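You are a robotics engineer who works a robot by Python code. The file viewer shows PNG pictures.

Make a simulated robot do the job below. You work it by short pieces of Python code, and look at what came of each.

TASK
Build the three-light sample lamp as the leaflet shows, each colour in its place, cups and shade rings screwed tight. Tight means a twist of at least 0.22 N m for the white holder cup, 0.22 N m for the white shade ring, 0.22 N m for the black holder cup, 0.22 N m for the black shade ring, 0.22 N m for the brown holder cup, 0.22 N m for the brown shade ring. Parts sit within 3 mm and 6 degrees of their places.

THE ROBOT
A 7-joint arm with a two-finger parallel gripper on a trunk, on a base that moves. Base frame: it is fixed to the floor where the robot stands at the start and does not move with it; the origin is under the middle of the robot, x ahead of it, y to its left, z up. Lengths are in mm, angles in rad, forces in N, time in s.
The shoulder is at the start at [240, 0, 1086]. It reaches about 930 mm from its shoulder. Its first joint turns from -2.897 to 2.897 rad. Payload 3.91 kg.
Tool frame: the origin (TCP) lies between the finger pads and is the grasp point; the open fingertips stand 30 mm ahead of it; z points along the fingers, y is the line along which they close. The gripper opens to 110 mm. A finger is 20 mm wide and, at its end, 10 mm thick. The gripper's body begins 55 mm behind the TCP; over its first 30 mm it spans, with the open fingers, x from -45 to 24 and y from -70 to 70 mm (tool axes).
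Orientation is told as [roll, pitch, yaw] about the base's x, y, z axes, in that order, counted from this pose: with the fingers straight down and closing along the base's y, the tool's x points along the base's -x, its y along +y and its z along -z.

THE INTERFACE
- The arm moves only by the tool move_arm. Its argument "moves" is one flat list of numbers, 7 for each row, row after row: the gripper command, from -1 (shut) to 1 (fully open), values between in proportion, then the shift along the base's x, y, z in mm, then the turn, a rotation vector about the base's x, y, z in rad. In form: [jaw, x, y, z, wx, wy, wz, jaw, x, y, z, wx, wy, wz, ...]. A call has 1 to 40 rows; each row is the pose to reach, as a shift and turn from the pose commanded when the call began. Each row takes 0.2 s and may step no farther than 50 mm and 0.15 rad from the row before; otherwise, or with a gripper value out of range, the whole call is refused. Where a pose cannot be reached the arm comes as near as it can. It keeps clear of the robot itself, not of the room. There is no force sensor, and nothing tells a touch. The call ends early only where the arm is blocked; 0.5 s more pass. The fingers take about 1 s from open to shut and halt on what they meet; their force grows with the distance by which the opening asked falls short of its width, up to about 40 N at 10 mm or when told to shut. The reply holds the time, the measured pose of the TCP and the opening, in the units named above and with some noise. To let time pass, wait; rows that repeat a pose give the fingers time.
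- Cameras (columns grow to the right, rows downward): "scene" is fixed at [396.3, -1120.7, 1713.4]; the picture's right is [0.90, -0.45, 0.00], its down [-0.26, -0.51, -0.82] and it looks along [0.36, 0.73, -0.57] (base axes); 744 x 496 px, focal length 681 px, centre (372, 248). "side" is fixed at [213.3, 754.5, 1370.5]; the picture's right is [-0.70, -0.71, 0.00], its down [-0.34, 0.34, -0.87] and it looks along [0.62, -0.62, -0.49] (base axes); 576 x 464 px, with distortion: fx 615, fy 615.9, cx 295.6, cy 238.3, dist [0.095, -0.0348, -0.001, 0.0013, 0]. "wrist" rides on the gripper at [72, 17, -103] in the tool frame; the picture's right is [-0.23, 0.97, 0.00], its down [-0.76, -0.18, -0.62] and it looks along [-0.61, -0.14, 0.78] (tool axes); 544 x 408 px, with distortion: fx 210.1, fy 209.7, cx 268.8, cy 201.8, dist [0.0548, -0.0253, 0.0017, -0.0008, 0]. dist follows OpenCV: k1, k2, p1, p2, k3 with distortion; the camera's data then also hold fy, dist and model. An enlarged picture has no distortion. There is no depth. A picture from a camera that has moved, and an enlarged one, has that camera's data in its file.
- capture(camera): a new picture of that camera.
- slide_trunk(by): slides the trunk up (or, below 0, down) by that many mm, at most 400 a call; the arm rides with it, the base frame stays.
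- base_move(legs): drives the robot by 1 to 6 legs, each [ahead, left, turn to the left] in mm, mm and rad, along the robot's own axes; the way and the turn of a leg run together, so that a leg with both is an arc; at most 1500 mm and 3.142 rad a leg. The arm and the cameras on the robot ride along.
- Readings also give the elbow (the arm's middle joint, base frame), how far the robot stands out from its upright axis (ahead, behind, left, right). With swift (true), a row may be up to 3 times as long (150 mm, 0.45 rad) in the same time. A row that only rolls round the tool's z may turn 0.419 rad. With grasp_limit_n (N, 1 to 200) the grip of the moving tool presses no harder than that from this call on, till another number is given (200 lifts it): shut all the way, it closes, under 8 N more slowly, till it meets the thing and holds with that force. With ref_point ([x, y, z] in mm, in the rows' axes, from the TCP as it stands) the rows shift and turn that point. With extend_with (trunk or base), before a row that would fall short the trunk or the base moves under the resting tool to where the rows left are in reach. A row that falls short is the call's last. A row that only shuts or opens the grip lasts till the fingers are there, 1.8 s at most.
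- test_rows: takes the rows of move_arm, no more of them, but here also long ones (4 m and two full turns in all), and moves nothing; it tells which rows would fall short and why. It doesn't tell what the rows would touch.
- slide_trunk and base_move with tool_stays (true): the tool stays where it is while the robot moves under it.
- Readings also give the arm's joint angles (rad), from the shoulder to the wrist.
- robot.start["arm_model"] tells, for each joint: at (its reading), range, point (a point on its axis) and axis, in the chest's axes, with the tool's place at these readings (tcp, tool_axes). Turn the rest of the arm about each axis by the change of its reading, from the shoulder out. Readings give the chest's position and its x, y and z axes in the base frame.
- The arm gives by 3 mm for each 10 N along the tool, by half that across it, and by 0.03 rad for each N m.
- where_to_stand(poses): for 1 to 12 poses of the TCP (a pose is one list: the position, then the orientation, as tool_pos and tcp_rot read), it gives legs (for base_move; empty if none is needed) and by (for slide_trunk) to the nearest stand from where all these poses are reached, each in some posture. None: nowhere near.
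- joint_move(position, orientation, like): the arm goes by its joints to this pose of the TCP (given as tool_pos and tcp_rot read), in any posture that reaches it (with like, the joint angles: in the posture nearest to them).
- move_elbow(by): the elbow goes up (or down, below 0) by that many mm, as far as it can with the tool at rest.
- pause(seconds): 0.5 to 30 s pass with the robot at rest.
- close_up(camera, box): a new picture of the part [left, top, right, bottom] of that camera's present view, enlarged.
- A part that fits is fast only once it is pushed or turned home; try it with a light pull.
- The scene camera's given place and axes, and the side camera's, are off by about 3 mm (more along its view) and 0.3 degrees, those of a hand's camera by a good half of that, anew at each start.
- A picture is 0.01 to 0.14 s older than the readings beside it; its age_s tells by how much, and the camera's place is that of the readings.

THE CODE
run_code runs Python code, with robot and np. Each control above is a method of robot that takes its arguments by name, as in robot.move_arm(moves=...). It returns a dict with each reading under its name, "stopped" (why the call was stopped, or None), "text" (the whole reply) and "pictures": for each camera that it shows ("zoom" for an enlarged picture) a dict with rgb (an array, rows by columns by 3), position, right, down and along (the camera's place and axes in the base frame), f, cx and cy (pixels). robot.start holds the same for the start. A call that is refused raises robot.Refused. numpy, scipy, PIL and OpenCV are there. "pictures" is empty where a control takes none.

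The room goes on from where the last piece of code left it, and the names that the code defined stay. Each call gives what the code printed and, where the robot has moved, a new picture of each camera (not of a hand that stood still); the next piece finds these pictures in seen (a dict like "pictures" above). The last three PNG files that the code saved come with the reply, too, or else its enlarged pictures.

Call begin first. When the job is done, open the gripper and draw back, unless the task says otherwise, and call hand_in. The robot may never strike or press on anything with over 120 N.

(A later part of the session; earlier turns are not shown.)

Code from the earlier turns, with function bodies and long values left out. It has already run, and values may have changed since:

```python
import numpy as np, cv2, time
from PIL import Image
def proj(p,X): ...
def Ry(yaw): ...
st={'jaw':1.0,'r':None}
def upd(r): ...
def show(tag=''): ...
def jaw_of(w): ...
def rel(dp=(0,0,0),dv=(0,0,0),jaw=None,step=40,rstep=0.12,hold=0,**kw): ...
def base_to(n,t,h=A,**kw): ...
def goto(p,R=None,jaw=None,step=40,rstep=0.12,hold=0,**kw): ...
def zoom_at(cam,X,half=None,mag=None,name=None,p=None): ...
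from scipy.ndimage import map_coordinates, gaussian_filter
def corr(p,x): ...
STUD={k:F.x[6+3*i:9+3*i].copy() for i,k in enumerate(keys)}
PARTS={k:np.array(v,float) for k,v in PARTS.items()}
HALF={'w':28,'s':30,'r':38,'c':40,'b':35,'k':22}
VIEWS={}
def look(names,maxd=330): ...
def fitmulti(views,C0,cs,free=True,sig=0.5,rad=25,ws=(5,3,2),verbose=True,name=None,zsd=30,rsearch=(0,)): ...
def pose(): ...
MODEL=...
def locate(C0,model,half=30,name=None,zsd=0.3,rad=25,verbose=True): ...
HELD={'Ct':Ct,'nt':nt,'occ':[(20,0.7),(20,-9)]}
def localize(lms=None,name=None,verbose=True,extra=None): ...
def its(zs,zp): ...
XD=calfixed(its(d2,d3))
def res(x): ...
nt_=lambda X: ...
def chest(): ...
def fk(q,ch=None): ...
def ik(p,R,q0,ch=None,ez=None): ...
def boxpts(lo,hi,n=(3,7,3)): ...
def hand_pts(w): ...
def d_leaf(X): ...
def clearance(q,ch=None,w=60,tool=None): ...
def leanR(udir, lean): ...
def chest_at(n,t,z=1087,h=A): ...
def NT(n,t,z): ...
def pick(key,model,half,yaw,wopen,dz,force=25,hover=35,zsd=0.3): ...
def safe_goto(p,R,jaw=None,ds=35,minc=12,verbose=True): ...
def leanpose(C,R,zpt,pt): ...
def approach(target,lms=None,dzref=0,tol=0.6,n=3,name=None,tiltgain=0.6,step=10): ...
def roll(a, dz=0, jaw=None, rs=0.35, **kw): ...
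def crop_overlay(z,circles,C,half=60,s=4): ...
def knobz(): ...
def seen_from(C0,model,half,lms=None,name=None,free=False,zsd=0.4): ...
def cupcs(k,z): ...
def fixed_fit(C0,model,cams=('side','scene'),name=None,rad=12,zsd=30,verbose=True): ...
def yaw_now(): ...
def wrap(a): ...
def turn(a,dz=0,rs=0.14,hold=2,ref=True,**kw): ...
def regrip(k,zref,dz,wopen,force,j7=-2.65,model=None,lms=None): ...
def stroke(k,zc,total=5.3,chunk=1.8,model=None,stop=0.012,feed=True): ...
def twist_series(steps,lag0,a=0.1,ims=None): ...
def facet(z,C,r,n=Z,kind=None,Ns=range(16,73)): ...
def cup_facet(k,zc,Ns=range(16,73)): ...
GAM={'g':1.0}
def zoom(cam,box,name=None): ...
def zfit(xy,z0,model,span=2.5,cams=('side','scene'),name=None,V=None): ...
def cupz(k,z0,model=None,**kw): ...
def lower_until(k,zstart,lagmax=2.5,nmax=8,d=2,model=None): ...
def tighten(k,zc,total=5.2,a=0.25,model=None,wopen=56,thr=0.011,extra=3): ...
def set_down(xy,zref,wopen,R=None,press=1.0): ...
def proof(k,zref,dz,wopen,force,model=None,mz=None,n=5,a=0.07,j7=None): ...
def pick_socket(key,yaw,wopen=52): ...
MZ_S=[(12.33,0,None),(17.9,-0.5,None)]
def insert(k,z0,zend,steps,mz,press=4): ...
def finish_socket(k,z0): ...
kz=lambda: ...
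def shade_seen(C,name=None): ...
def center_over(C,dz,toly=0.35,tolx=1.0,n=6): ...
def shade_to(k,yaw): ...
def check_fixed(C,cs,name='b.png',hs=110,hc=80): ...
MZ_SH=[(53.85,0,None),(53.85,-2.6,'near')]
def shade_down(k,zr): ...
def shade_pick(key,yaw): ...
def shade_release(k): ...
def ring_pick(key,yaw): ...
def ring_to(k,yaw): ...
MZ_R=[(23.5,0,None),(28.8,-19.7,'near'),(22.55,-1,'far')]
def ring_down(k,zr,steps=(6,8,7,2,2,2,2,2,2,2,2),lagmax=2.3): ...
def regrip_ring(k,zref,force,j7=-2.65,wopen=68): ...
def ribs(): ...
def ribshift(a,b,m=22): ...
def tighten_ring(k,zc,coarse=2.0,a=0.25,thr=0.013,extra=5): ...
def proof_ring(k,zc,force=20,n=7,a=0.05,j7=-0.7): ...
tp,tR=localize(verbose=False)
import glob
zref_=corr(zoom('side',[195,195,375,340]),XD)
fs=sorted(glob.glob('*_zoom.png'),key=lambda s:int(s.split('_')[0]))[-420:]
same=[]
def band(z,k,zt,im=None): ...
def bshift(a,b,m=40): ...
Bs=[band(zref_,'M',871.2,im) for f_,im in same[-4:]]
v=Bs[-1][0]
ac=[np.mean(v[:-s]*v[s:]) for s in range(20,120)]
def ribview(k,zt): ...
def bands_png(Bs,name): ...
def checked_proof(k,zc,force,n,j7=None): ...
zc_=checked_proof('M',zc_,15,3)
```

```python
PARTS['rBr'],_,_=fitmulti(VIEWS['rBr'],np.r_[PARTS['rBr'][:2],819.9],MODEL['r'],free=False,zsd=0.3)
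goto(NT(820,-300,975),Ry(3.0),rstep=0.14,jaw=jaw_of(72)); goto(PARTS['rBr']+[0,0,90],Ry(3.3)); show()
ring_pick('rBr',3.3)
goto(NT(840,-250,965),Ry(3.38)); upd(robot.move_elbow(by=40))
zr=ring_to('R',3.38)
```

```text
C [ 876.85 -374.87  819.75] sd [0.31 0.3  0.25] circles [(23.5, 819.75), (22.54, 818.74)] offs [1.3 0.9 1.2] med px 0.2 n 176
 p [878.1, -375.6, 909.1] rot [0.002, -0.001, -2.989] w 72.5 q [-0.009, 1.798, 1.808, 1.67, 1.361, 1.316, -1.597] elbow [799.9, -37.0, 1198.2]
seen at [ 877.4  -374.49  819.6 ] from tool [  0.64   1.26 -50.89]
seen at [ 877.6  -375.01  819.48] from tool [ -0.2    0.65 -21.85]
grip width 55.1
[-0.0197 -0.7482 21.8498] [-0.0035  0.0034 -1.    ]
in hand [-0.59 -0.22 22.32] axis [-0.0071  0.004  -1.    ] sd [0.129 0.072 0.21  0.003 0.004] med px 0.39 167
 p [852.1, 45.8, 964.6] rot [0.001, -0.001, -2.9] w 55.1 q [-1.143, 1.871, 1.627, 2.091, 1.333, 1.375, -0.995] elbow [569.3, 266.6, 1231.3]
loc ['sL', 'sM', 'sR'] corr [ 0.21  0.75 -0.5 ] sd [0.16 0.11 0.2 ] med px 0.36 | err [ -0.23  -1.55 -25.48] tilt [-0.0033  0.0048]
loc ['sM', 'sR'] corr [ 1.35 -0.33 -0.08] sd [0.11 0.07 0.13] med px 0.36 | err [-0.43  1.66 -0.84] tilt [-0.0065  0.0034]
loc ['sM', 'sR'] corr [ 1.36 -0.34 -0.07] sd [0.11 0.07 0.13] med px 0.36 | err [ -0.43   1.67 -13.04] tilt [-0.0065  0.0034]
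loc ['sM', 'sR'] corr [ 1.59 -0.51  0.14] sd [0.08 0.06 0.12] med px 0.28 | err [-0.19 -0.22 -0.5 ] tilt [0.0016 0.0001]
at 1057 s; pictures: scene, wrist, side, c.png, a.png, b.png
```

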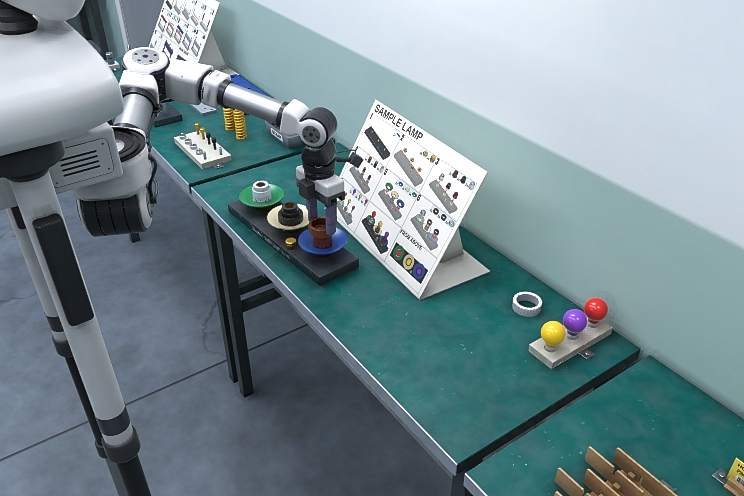

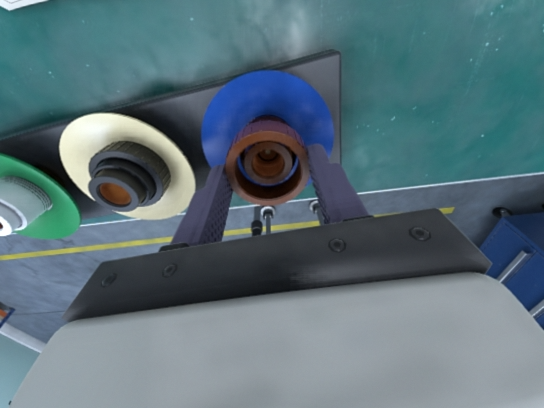

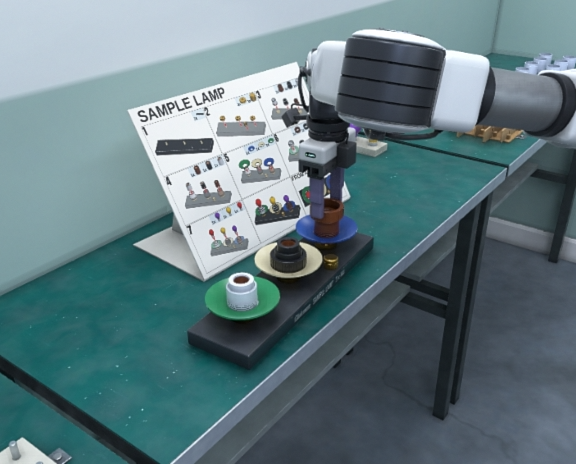

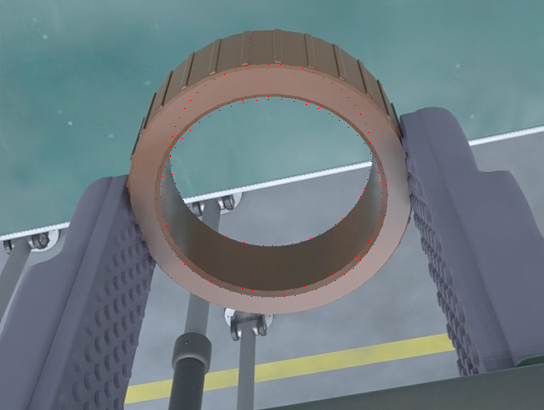

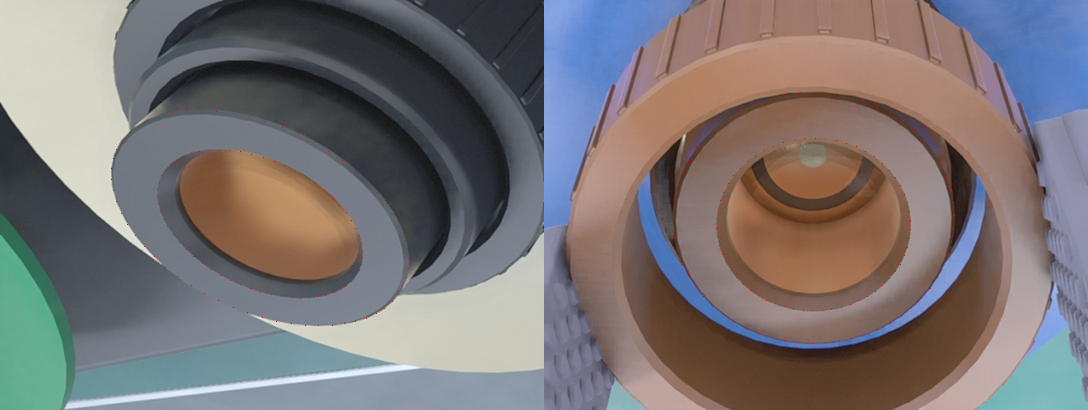

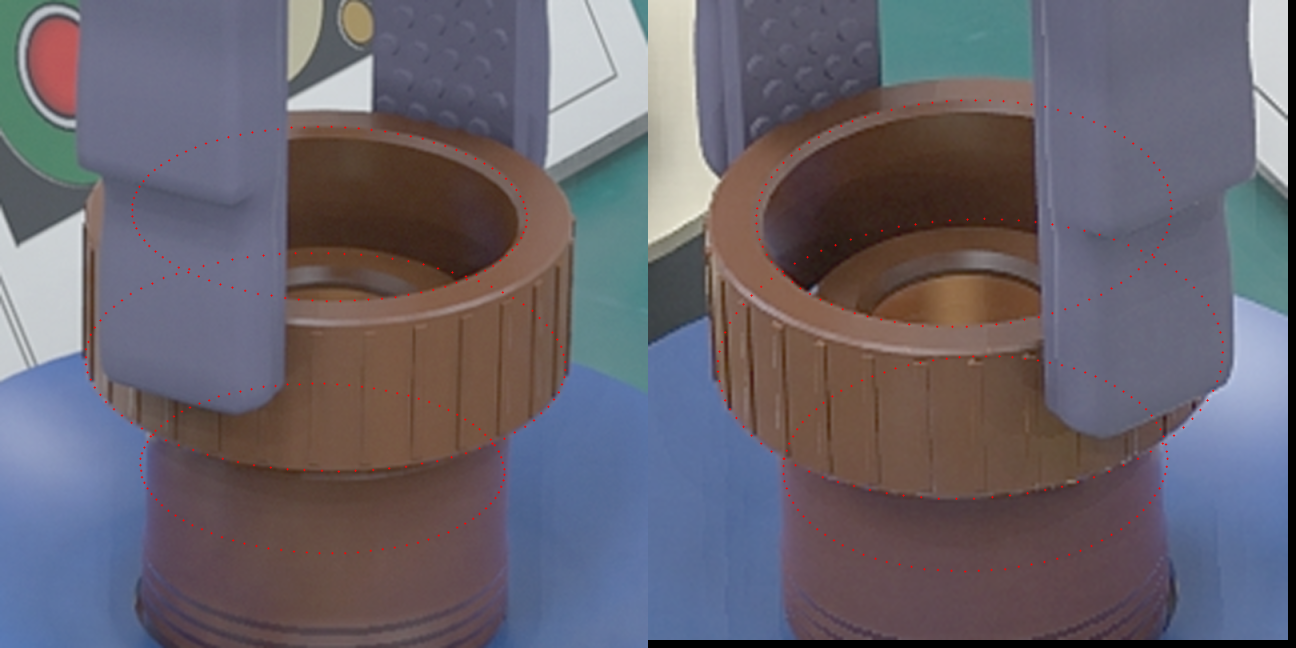

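```python
def ring_run(k,zr,first):
    zc,zl=ring_down(k,zr,steps=(6,8,8,2,2,2,2,2,2,2),lagmax=2.0)
    assert zc<880.5
    z0=zc; zc,lag=stroke(k,zc,total=first,chunk=first/2,model=MZ_R,feed=False)
    assert z0-zc>0.25*first, 'thread not taken'
    rel([0,0,max(0,zl-0.4*first)],hold=1)
    for s in range(4):
        left=(zc-872.1)/0.398
        if left<0.8: break
        regrip_ring(k,zc+0.2,11); zc,lag=stroke(k,zc,total=min(5.3,left),chunk=1.77,model=MZ_R,stop=0.011)
        if lag>0.011: break
    return zc
zc_=ring_run('R',zr,3.6)
_=cupz('R',zc_,MZ_R,name='a.png')
```

```text
cmd 898.3 hand says [  0.04   0.24 897.83] fixed 897.85 lag -0.5
  cmd 890.3 hand says [  0.24   0.39 889.87] fixed 890.13 lag -0.4
  cmd 882.3 hand says [  0.19   0.37 882.38] fixed 882.48 lag 0.1
  cmd 880.3 hand says [ -0.2    0.35 879.9 ] fixed 879.92 lag -0.4
  cmd 878.3 hand says [ -0.44   0.01 878.93] fixed 878.55 lag 0.6
  cmd 876.3 hand says [ -0.44   0.03 878.9 ] fixed 878.52 lag 2.6
  turned 1.8 lag 0.0057 part [  0.     0.   878.01] w 55.1 j7 0.752
  turned 3.6 lag -0.0003 part [  0.     0.   877.29] w 55.1 j7 2.555
regrip err [-0.4  -0.15 -0.33] tilt [ 0.0044 -0.0005] w 55.5 j7 -2.627
  turned 1.77 lag 0.0035 part [  0.     0.   876.42] w 55.5 j7 -0.871
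  turned 3.54 lag 0.0015 part [  0.     0.   875.95] w 55.5 j7 0.892
  turned 5.3 lag 0.0028 part [  0.     0.   875.16] w 55.5 j7 2.655
regrip err [-0.09 -0.45  0.07] tilt [0.005  0.0018] w 56.2 j7 -2.634
  turned 1.77 lag -0.0056 part [  0.     0.   874.32] w 56.2 j7 -0.867
  turned 3.54 lag -0.0044 part [  0.     0.   873.81] w 55.8 j7 0.887
  turned 5.3 lag -0.0035 part [  0.     0.   872.98] w 55.8 j7 2.648
regrip err [ 0.23  0.42 -1.16] tilt [0.0064 0.0034] w 56.4 j7 -2.634
  turned 1.77 lag -0.0022 part [  0.     0.   872.27] w 56.4 j7 -0.869
  turned 2.21 lag -0.0013 part [  0.     0.   872.11] w 56.4 j7 -0.431
at 1115 s; pictures: scene, wrist, side, a.png
```

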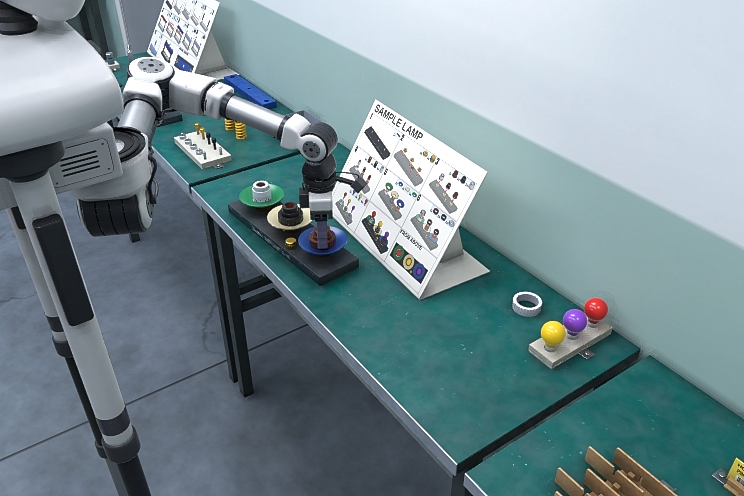

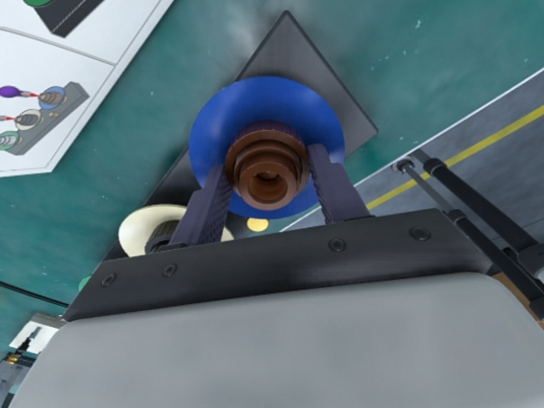

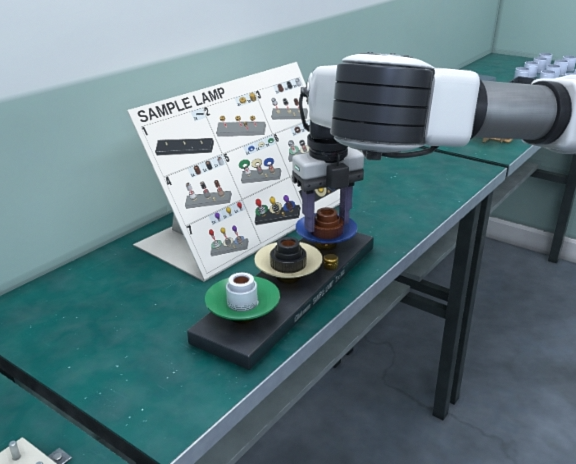

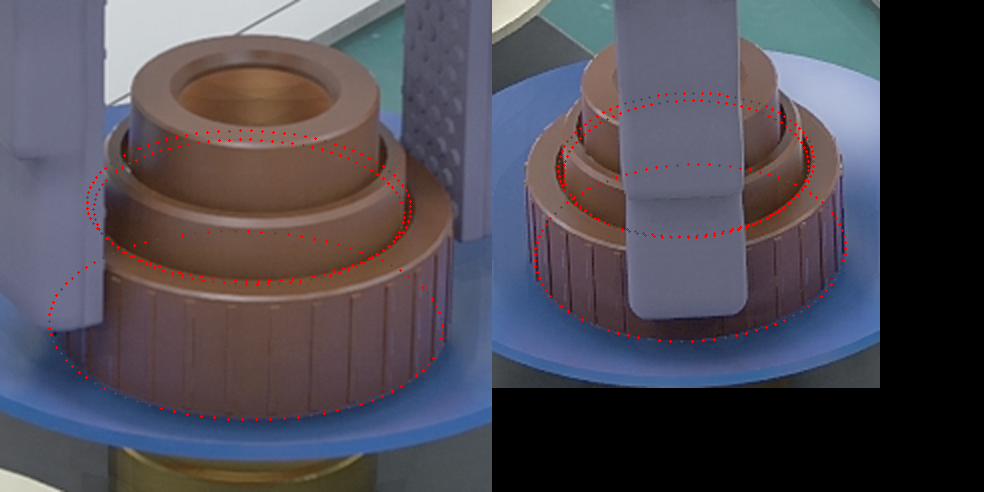

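```python
regrip_ring('R',zc_+0.2,22); zc_,done=tighten_ring('R',zc_,coarse=1.0,a=0.2,thr=0.012,extra=6); print(done)
HELD.clear(); rel([0,0,75],step=15)
GAM['g']=1; zoom('side',[195,195,375,340],'a.png'); GAM['g']=0.6
```

```text
regrip err [ 0.08 -0.54  0.56] tilt [-0.0024 -0.0012] w 57.0 j7 -2.653
turned 3.5 lags [-0.0056, -0.0028, -0.0011, 0.0005, 0.0032, -0.0052, -0.0039, -0.0, 0.0043, 0.0114, -0.0003, 0.016, 0.0146, 0.0157, 0.0171, 0.0128, 0.0128, 0.0132] 
 slip [0.0, 0.0, 0.0, 0.0, 0.0, 0.0, 0.0, 0.0, -0.004, 0.008, -0.008, -0.004, -0.004, -0.004, -0.008, 0.0, 0.0] z 871.1
spring back 0.0151 0.012 z 871.08 shade 862.38
True
at 1144 s; pictures: scene, wrist, side, a.png
```

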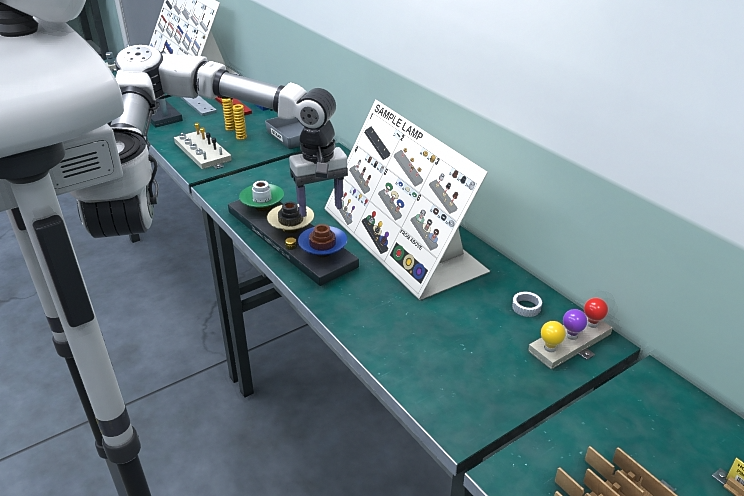

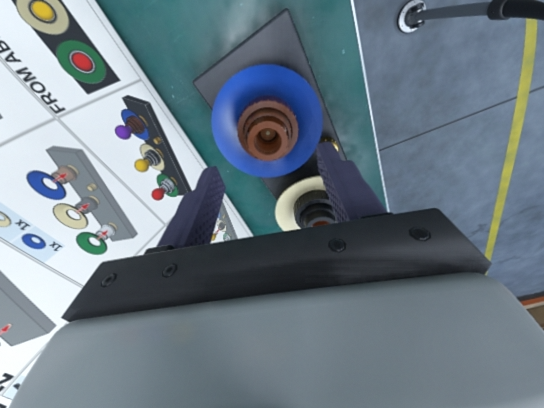

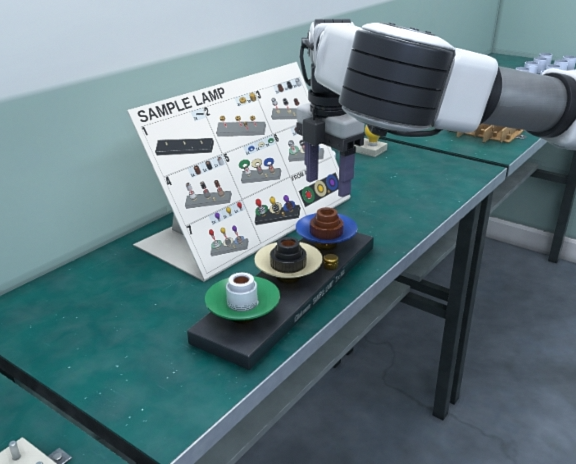

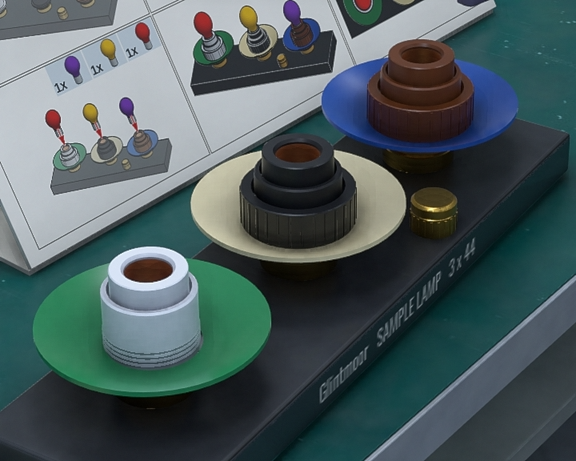

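```python
PARTS['rWh'],_,_=fitmulti(VIEWS['rWh'],np.r_[PARTS['rWh'][:2],819.9],MODEL['r'],free=False,zsd=0.3); print(nt_(PARTS['rWh']))
ch=chest_at(320,-480,st['r']['chest position'][2]); q,e=ik(PARTS['rWh']+[0,0,21],Ry(0.16),np.array([-0.7,1.8,1.8,1.7,1.4,1.3,1.8]),ch,1190); print(np.round(q,2),e,clearance(q,ch,72))
goto(NT(830,-130,990),Ry(0.4),rstep=0.14,jaw=jaw_of(72)); show()
base_to(200,-480); base_to(320,-480); show()
ok=safe_goto(NT(1020,-470,960),Ry(0.16),ds=60) and safe_goto(PARTS['rWh']+[0,0,100],Ry(0.16)) and safe_goto(PARTS['rWh']+[0,0,55],Ry(0.16))
C,z=locate(PARTS['rWh'],MODEL['r'],half=42,name='a.png')
```

```text
C [1167.93 -286.8   819.64] sd [0.38 0.36 0.24] circles [(23.5, 819.64), (22.54, 818.64)] offs [0.5 0.4] med px 0.39 n 149
[1114.7 -451.4  819.6]
[-0.75  1.8   2.02  1.56  1.31  1.13  2.42] 0.0005932032703042431 (('fore', 44), ('j6', 23))
 p [841.5, -9.4, 988.4] rot [-0.001, -0.002, 0.396] w 72.5 q [-1.061, 1.78, 1.478, 2.152, 1.346, 1.529, 1.812] elbow [598.7, 261.2, 1202.8]
base [259.2, -440.2, 0.145]
base [386.5, -434.3, 0.144]
 p [1018.6, -356.1, 989.6] rot [0.0, 0.0, 0.379] w 72.5 q [-1.061, 1.78, 1.478, 2.152, 1.346, 1.529, 1.808] elbow [779.2, -85.1, 1200.5]
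ok (('body', 86), ('j6', 115)) least [86, 115] elbow [ 776.3 -199.4 1175.5] q [-1.014  1.716  1.557  1.953  1.429  1.527  2.19 ]
ok (('fore', 60), ('j6', 20)) least [60, 20] elbow [ 826.5 -240.6 1147.4] q [-0.843  1.648  1.641  1.576  1.491  1.501  2.4  ]
ok (('fore', 43), ('j6', 24)) least [43, 21] elbow [ 825.8 -236.3 1125.6] q [-0.845  1.595  1.703  1.585  1.555  1.438  2.379]
seen at [1165.55 -287.25  819.34] from tool [  0.13  -0.19 -54.54]
at 1159 s; pictures: scene, wrist, side, a.png
```

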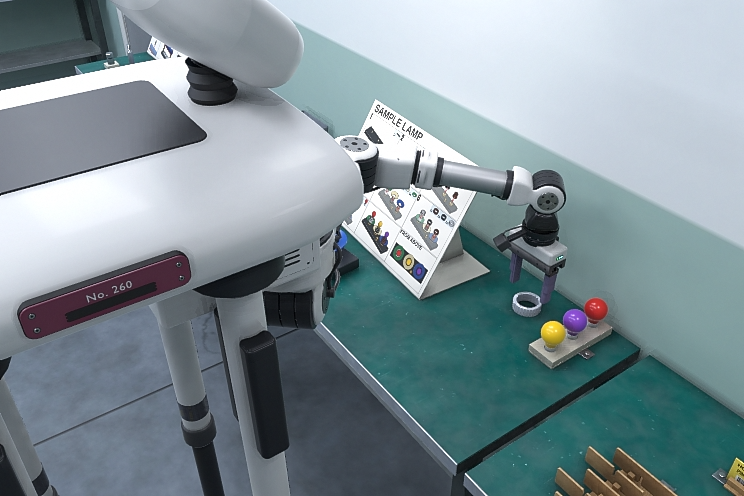

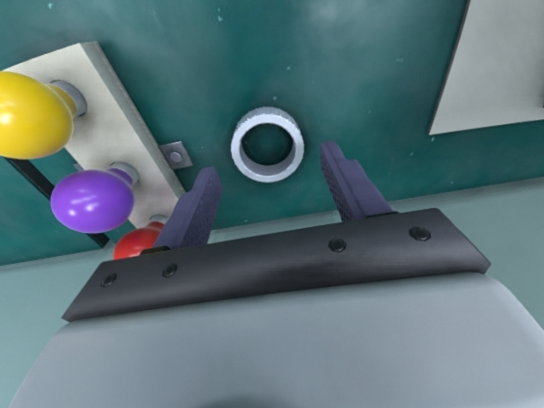

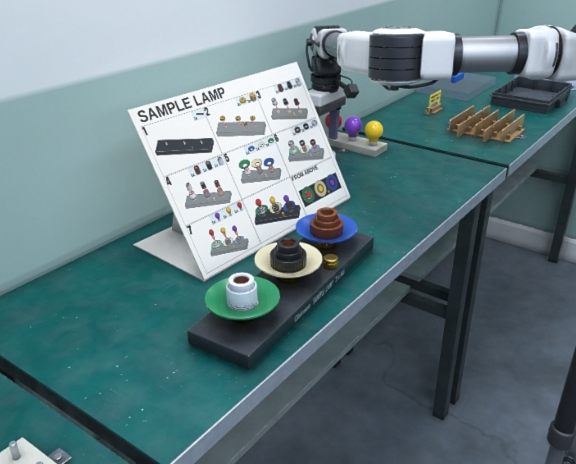

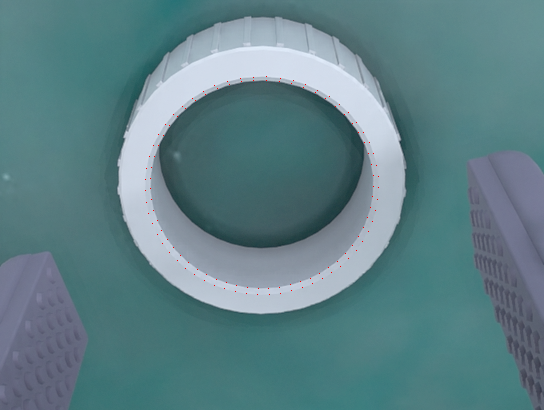

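```python
import inspect
PARTS['rWh']=C.copy()
upd(robot.move_elbow(by=60)); print(st['r']['elbow'],clearance(st['q'],w=st['w']), st['q'])
ring_pick('rWh',0.16); show(); print(clearance(st['q'],w=st['w']))
```

```text
[858.3, -129.0, 1181.6] (('fore', 51), ('j6', 26)) [-0.806  1.766  1.878  1.585  1.377  1.267  2.398]
seen at [1166.96 -288.51  820.  ] from tool [ -0.29   0.72 -52.67]
seen at [1166.37 -286.81  819.77] from tool [ -0.18  -0.07 -19.91]
grip width 57.3
[ 0.2071 -0.0083 19.9113] [-0.0008 -0.0015 -1.    ]
in hand [-0.55 -0.29 20.32] axis [-0.01   -0.0046 -0.9999] sd [0.134 0.079 0.218 0.004 0.004] med px 0.29 146
 p [1166.7, -287.0, 965.2] rot [-0.002, 0.001, 0.158] w 57.3 q [-0.834, 1.873, 1.752, 1.574, 1.264, 1.395, 2.44] elbow [844.9, -132.8, 1222.7]
(('body', 63), ('j6', 24))
at 1166 s; pictures: scene, wrist, side, c.png
```

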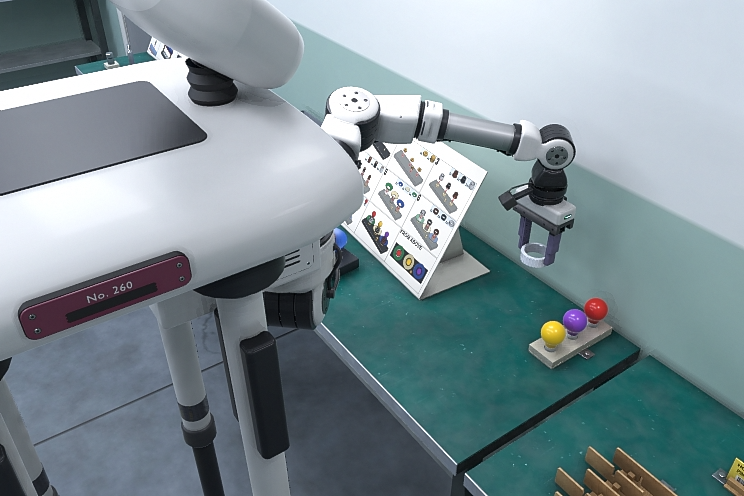

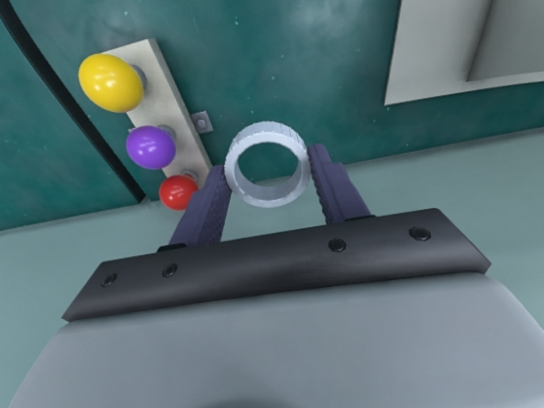

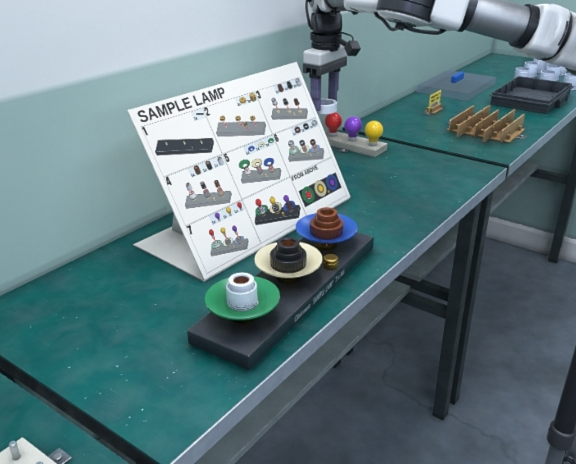

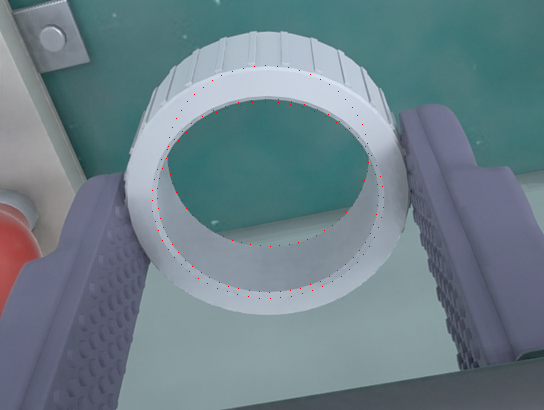

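```python
print(HALF); print(look(['bY','bP','bR']))
zoom('scene',[510,280,630,380],'a.png')
ok=safe_goto(NT(1020,-470,965),Ry(0.16)); print(ok)
assert ok
print(look(['bY','bP','bR']))
ok=safe_goto(NT(900,-420,970),Ry(0.16)); print(ok)
print(look(['bY','bP','bR']))
show()
```

```text
{'w': 28, 's': 30, 'r': 38, 'c': 40, 'b': 35, 'k': 22}
['bY', 'bP', 'bR']
ok (('body', 85), ('j6', 114)) least [70, 53] elbow [ 774.5 -211.4 1233.1] q [-1.004  1.89   1.667  1.944  1.304  1.368  2.229]
True
['bY', 'bP']
ok (('fing', 116), ('j6', 232)) least [85, 143] elbow [ 662.8 -153.5 1230. ] q [-1.367  1.868  1.546  2.321  1.333  1.393  2.182]
True
[]
 p [952.5, -286.2, 967.4] rot [0.004, 0.005, 0.169] w 57.3 q [-1.367, 1.868, 1.546, 2.321, 1.333, 1.393, 2.182] elbow [678.0, -56.8, 1230.0]
at 1172 s; pictures: scene, wrist, side, a.png
```

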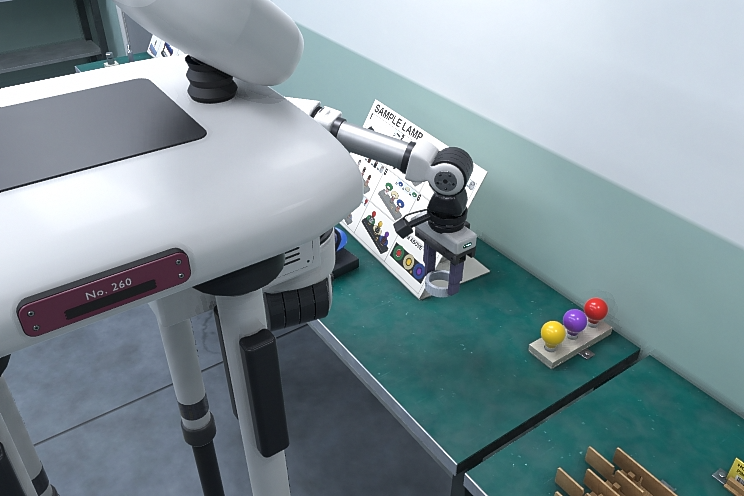

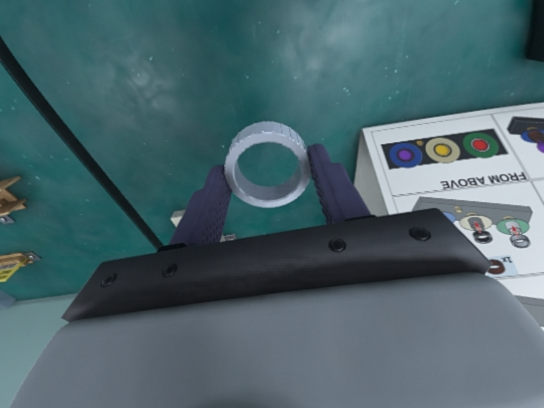

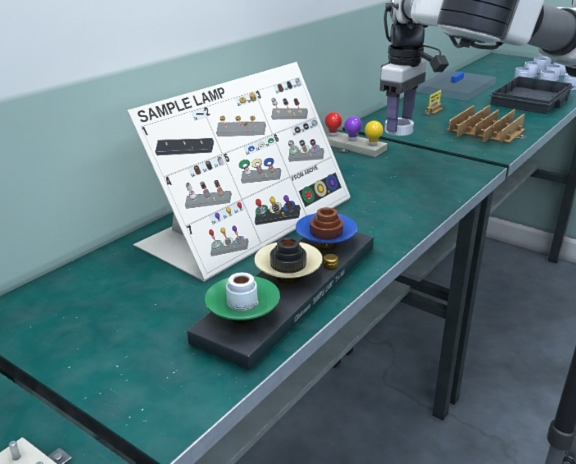

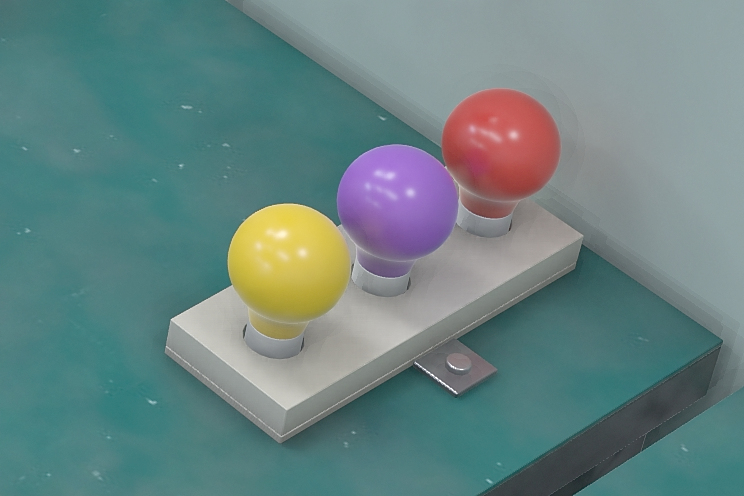

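```python
base_to(200,-480); show(); print(nt_(st['p']))
base_to(190,-120); show(); print(nt_(st['p']), clearance(st['q'],w=st['w']))
ok=safe_goto(NT(800,20,975),Ry(1.8)); print(ok); assert ok
ok=safe_goto(NT(820,150,970),Ry(3.38)); print(ok); show()
```

```text
base [263.9, -449.1, 0.143]
 p [832.4, -302.4, 968.7] rot [0.004, 0.005, 0.169] w 57.3 q [-1.368, 1.869, 1.546, 2.321, 1.332, 1.393, 2.182] elbow [557.9, -72.8, 1228.6]
[ 780.4 -418.7  968.7]
base [204.5, -93.8, 0.143]
 p [773.7, 53.8, 968.4] rot [0.004, 0.005, 0.17] w 57.3 q [-1.368, 1.869, 1.546, 2.321, 1.332, 1.393, 2.182] elbow [502.2, 281.5, 1231.9]
[773.4 -57.8 968.4] (('fing', 212), ('j6', 354))
ok (('fing', 172), ('body', 323)) least [172, 323] elbow [ 499.6  217.7 1233.8] q [-1.475  1.881  1.574  2.171  1.314  1.389  0.813]
True
ok (('cam', 156), ('cam', 262)) least [156, 262] elbow [ 474.2  221.3 1232.6] q [-1.555  1.887  1.672  1.888  1.292  1.388 -0.379]
True
 p [790.7, 266.6, 970.3] rot [0.003, -0.008, -2.905] w 57.3 q [-1.555, 1.887, 1.672, 1.888, 1.292, 1.388, -0.379] elbow [437.5, 287.1, 1232.6]
at 1193 s; pictures: scene, wrist, side
```

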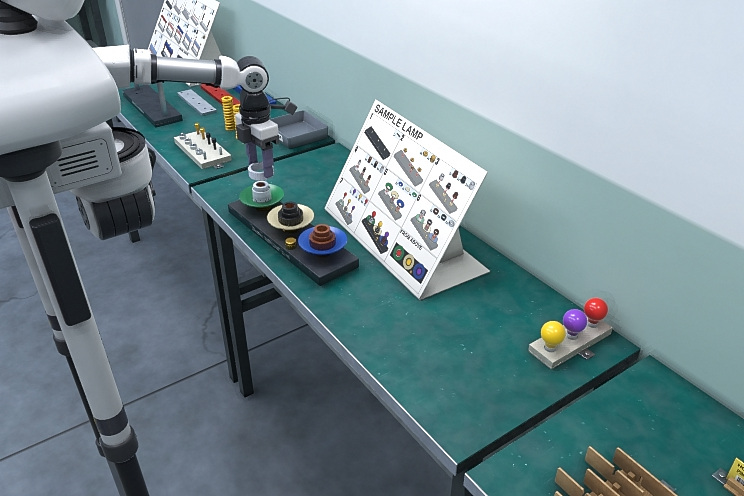

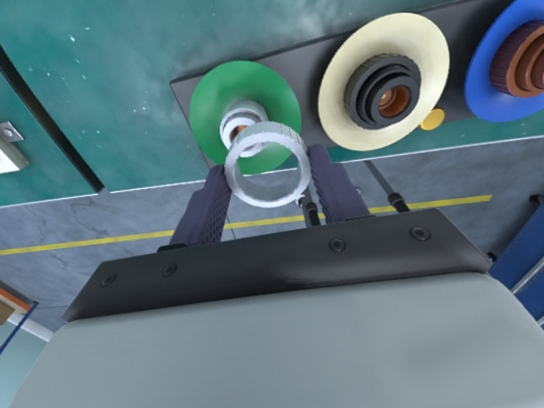

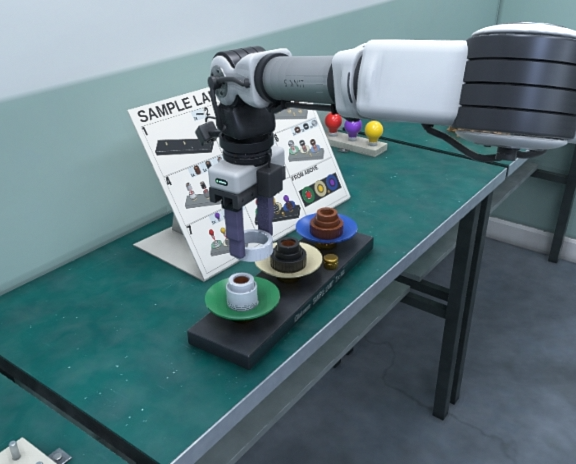

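```python
zr=ring_to('L',3.38); print(zr); show()
```

```text
p [792.7, 288.8, 962.9] rot [0.003, 0.006, -2.907] w 57.3 q [-1.557, 1.868, 1.688, 1.84, 1.309, 1.379, -0.33] elbow [435.3, 291.1, 1226.6]
loc ['sL', 'sM'] corr [-0.07 -0.98 -0.07] sd [0.1  0.1  0.14] med px 0.16 | err [ -0.61   0.69 -26.61] tilt [0.0049 0.0171]
loc ['sL', 'sM'] corr [ 0.15 -0.51  0.37] sd [0.09 0.07 0.11] med px 0.24 | err [ 0.36  0.39 -1.22] tilt [-0.0007  0.0089]
loc ['sL', 'sM'] corr [ 0.14 -0.51  0.36] sd [0.08 0.07 0.11] med px 0.27 | err [  0.37   0.39 -13.41] tilt [-0.0007  0.0089]
loc ['sL', 'sM'] corr [ 0.08 -0.84  0.28] sd [0.08 0.06 0.1 ] med px 0.18 | err [-0.43  0.21  0.04] tilt [-0.0046  0.0007]
903.764378321985
 p [793.4, 289.0, 924.3] rot [-0.008, -0.008, -2.9] w 57.3 q [-1.531, 1.827, 1.759, 1.841, 1.374, 1.339, -0.36] elbow [441.4, 294.5, 1211.8]
at 1196 s; pictures: scene, wrist, side, a.png, b.png
```

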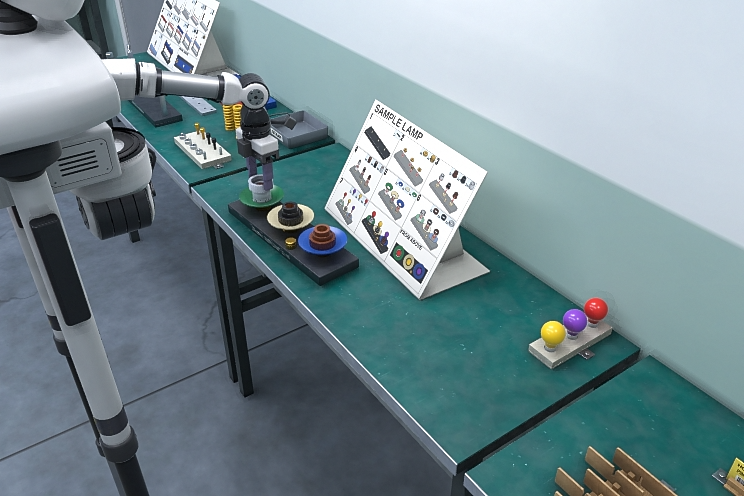

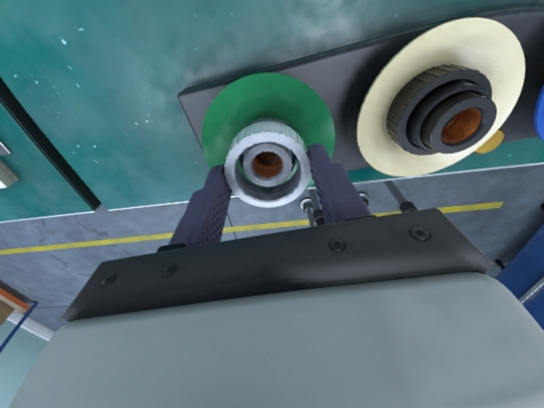

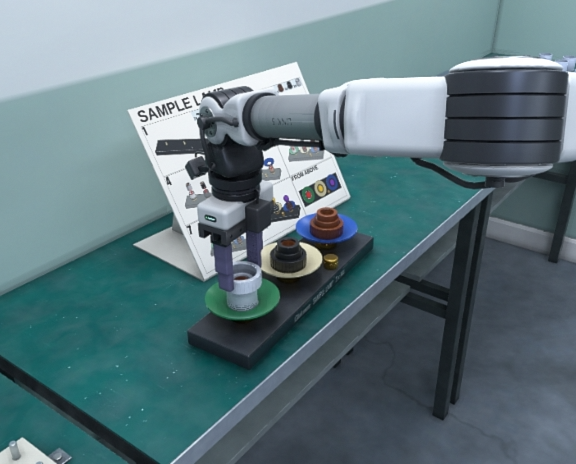

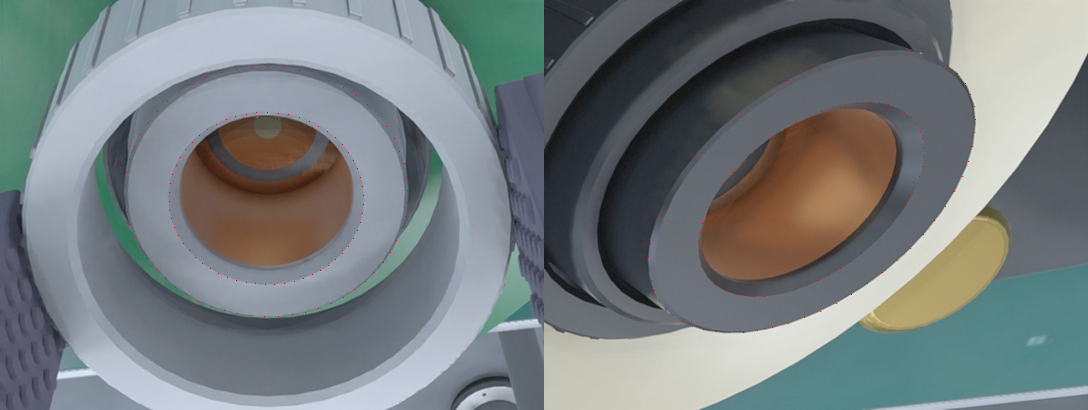

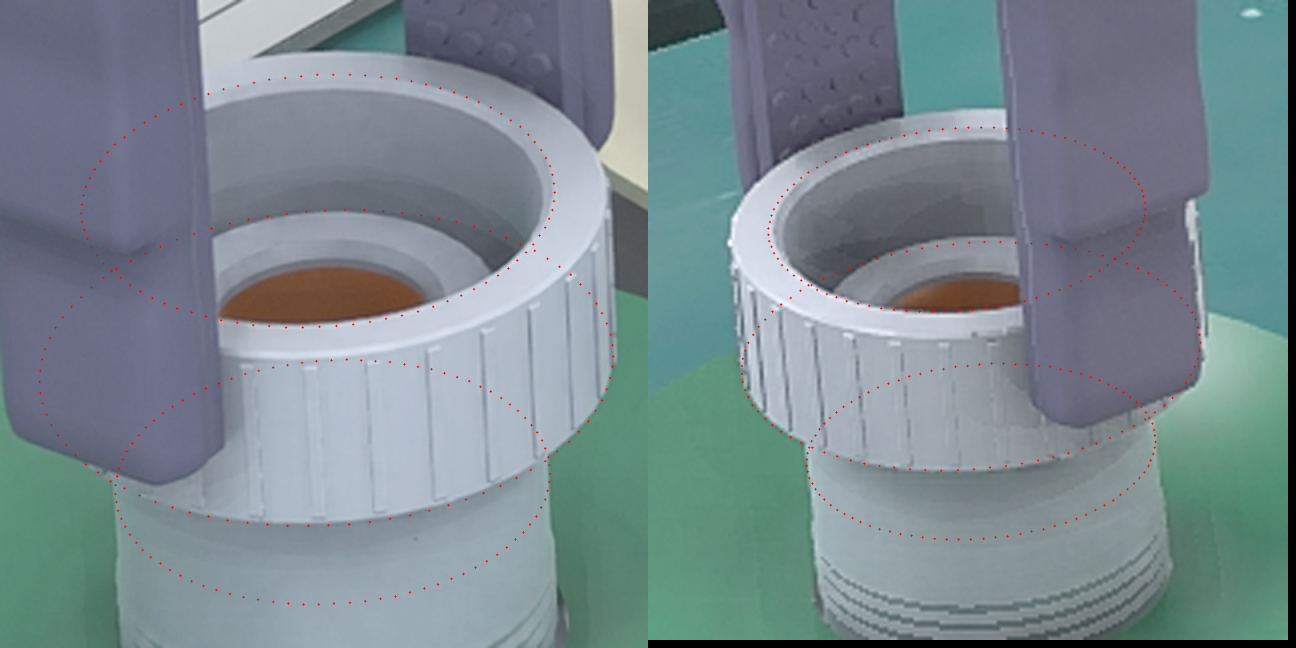

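```python
zc_=ring_run('L',zr,3.0); print(zc_); show()
zoom('side',[195,195,375,340],'a.png')
```

```text
cmd 897.8 hand says [  0.27  -0.26 897.72] fixed 897.7 lag -0.0
  cmd 889.8 hand says [  0.37  -0.03 889.46] fixed 889.4 lag -0.3
  cmd 881.8 hand says [  0.46   0.05 881.82] fixed 882.04 lag 0.1
  cmd 879.8 hand says [  0.09   0.06 879.24] fixed 878.98 lag -0.5
  cmd 877.8 hand says [  0.11   0.05 879.26] fixed 878.96 lag 1.5
  cmd 875.8 hand says [  0.08   0.05 879.25] fixed 878.95 lag 3.5
  turned 1.5 lag -0.002 part [  0.     0.   878.39] w 57.3 j7 1.122
  turned 3.0 lag -0.0034 part [  0.     0.   877.63] w 57.3 j7 2.632
regrip err [-0.07  0.41  0.24] tilt [-0.0014  0.0003] w 57.2 j7 -2.608
  turned 1.77 lag -0.0027 part [  0.     0.   876.92] w 57.2 j7 -0.867
  turned 3.54 lag 0.0007 part [  0.     0.   876.25] w 57.2 j7 0.892
  turned 5.3 lag 0.0016 part [  0.     0.   875.54] w 57.2 j7 2.644
regrip err [-0.5  -0.06 -0.18] tilt [0.0003 0.0001] w 57.0 j7 -2.606
  turned 1.77 lag -0.0014 part [  0.     0.   874.82] w 57.0 j7 -0.86
  turned 3.54 lag -0.0023 part [  0.     0.   874.03] w 57.0 j7 0.909
  turned 5.3 lag -0.0024 part [  0.    0.  873.4] w 57.0 j7 2.656
regrip err [-0.19 -0.47 -0.41] tilt [-0.0053  0.0026] w 56.0 j7 -2.621
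  turned 1.77 lag -0.0034 part [  0.     0.   872.73] w 56.0 j7 -0.862
  turned 3.27 lag -0.0035 part [  0.     0.   872.09] w 56.0 j7 0.623
872.0882947848964
 p [792.6, 289.2, 893.5] rot [0.003, -0.001, 2.393] w 56.0 q [-1.532, 1.747, 1.772, 1.838, 1.449, 1.337, 0.623] elbow [441.5, 299.4, 1180.4]
at 1256 s; pictures: scene, wrist, side, a.png
```

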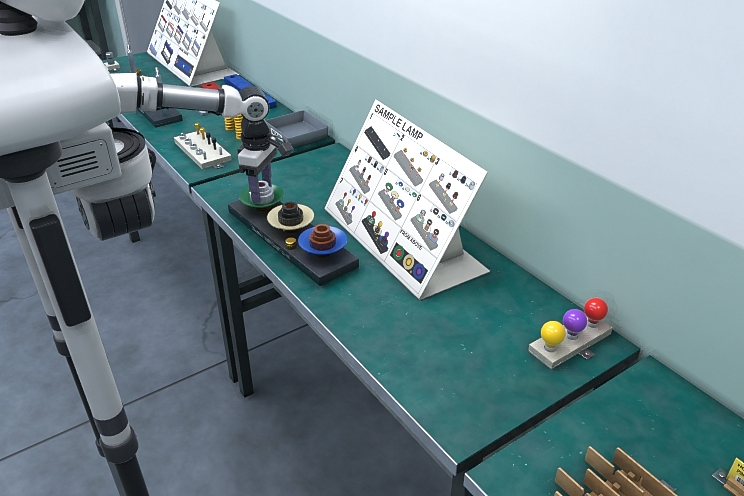

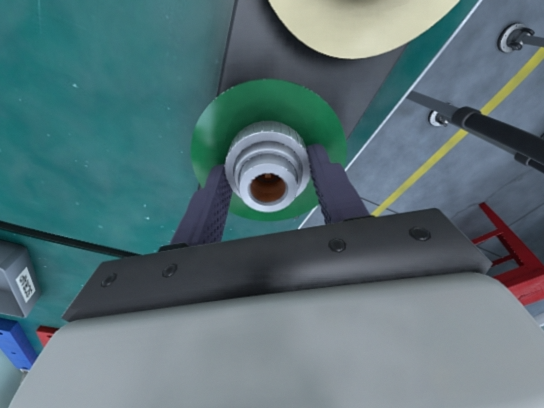

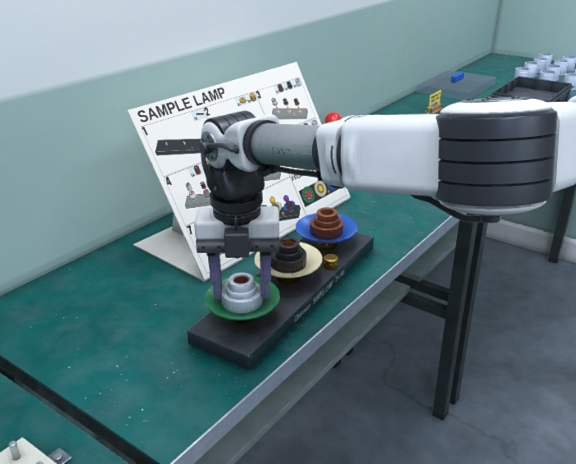

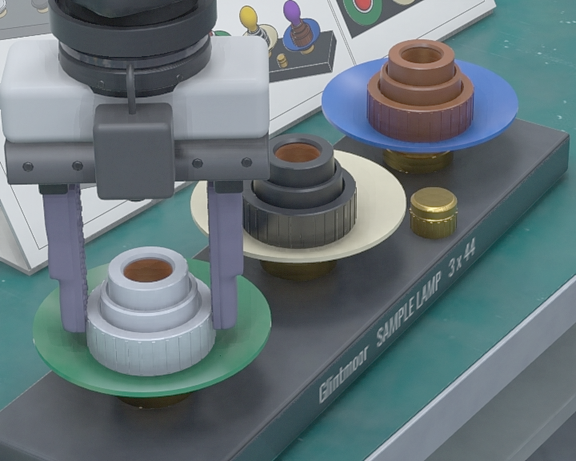

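```python
regrip_ring('L',zc_+0.2,20); zc2,okT=tighten_ring('L',zc_,coarse=1.0,a=0.15,thr=0.011,extra=2); print(zc2,okT); show()
```

```text
regrip err [0.7  0.15 0.13] tilt [-0.0035 -0.0009] w 56.3 j7 -2.627
turned 2.6 lags [-0.0025, -0.0005, -0.004, -0.0008, 0.0006, -0.0023, -0.0013, 0.006, 0.0033, 0.006, 0.0132, 0.0135, 0.0166] 
 slip [0.0, -0.004, 0.0, -0.004, 0.0, 0.0, 0.0, -0.06, 0.0, 0.0, -0.004, -0.004] z 871.2
spring back 0.0135 0.012 z 871.18 shade 862.18
871.2006890808163 True
 p [793.1, 288.1, 893.4] rot [-0.002, 0.0, 3.069] w 68.5 q [-1.531, 1.766, 1.787, 1.841, 1.436, 1.312, -0.056] elbow [442.8, 298.6, 1188.5]
at 1280 s; pictures: scene, wrist, side, 3319_zoom.png, 3321_zoom.png, 3322_zoom.png
```

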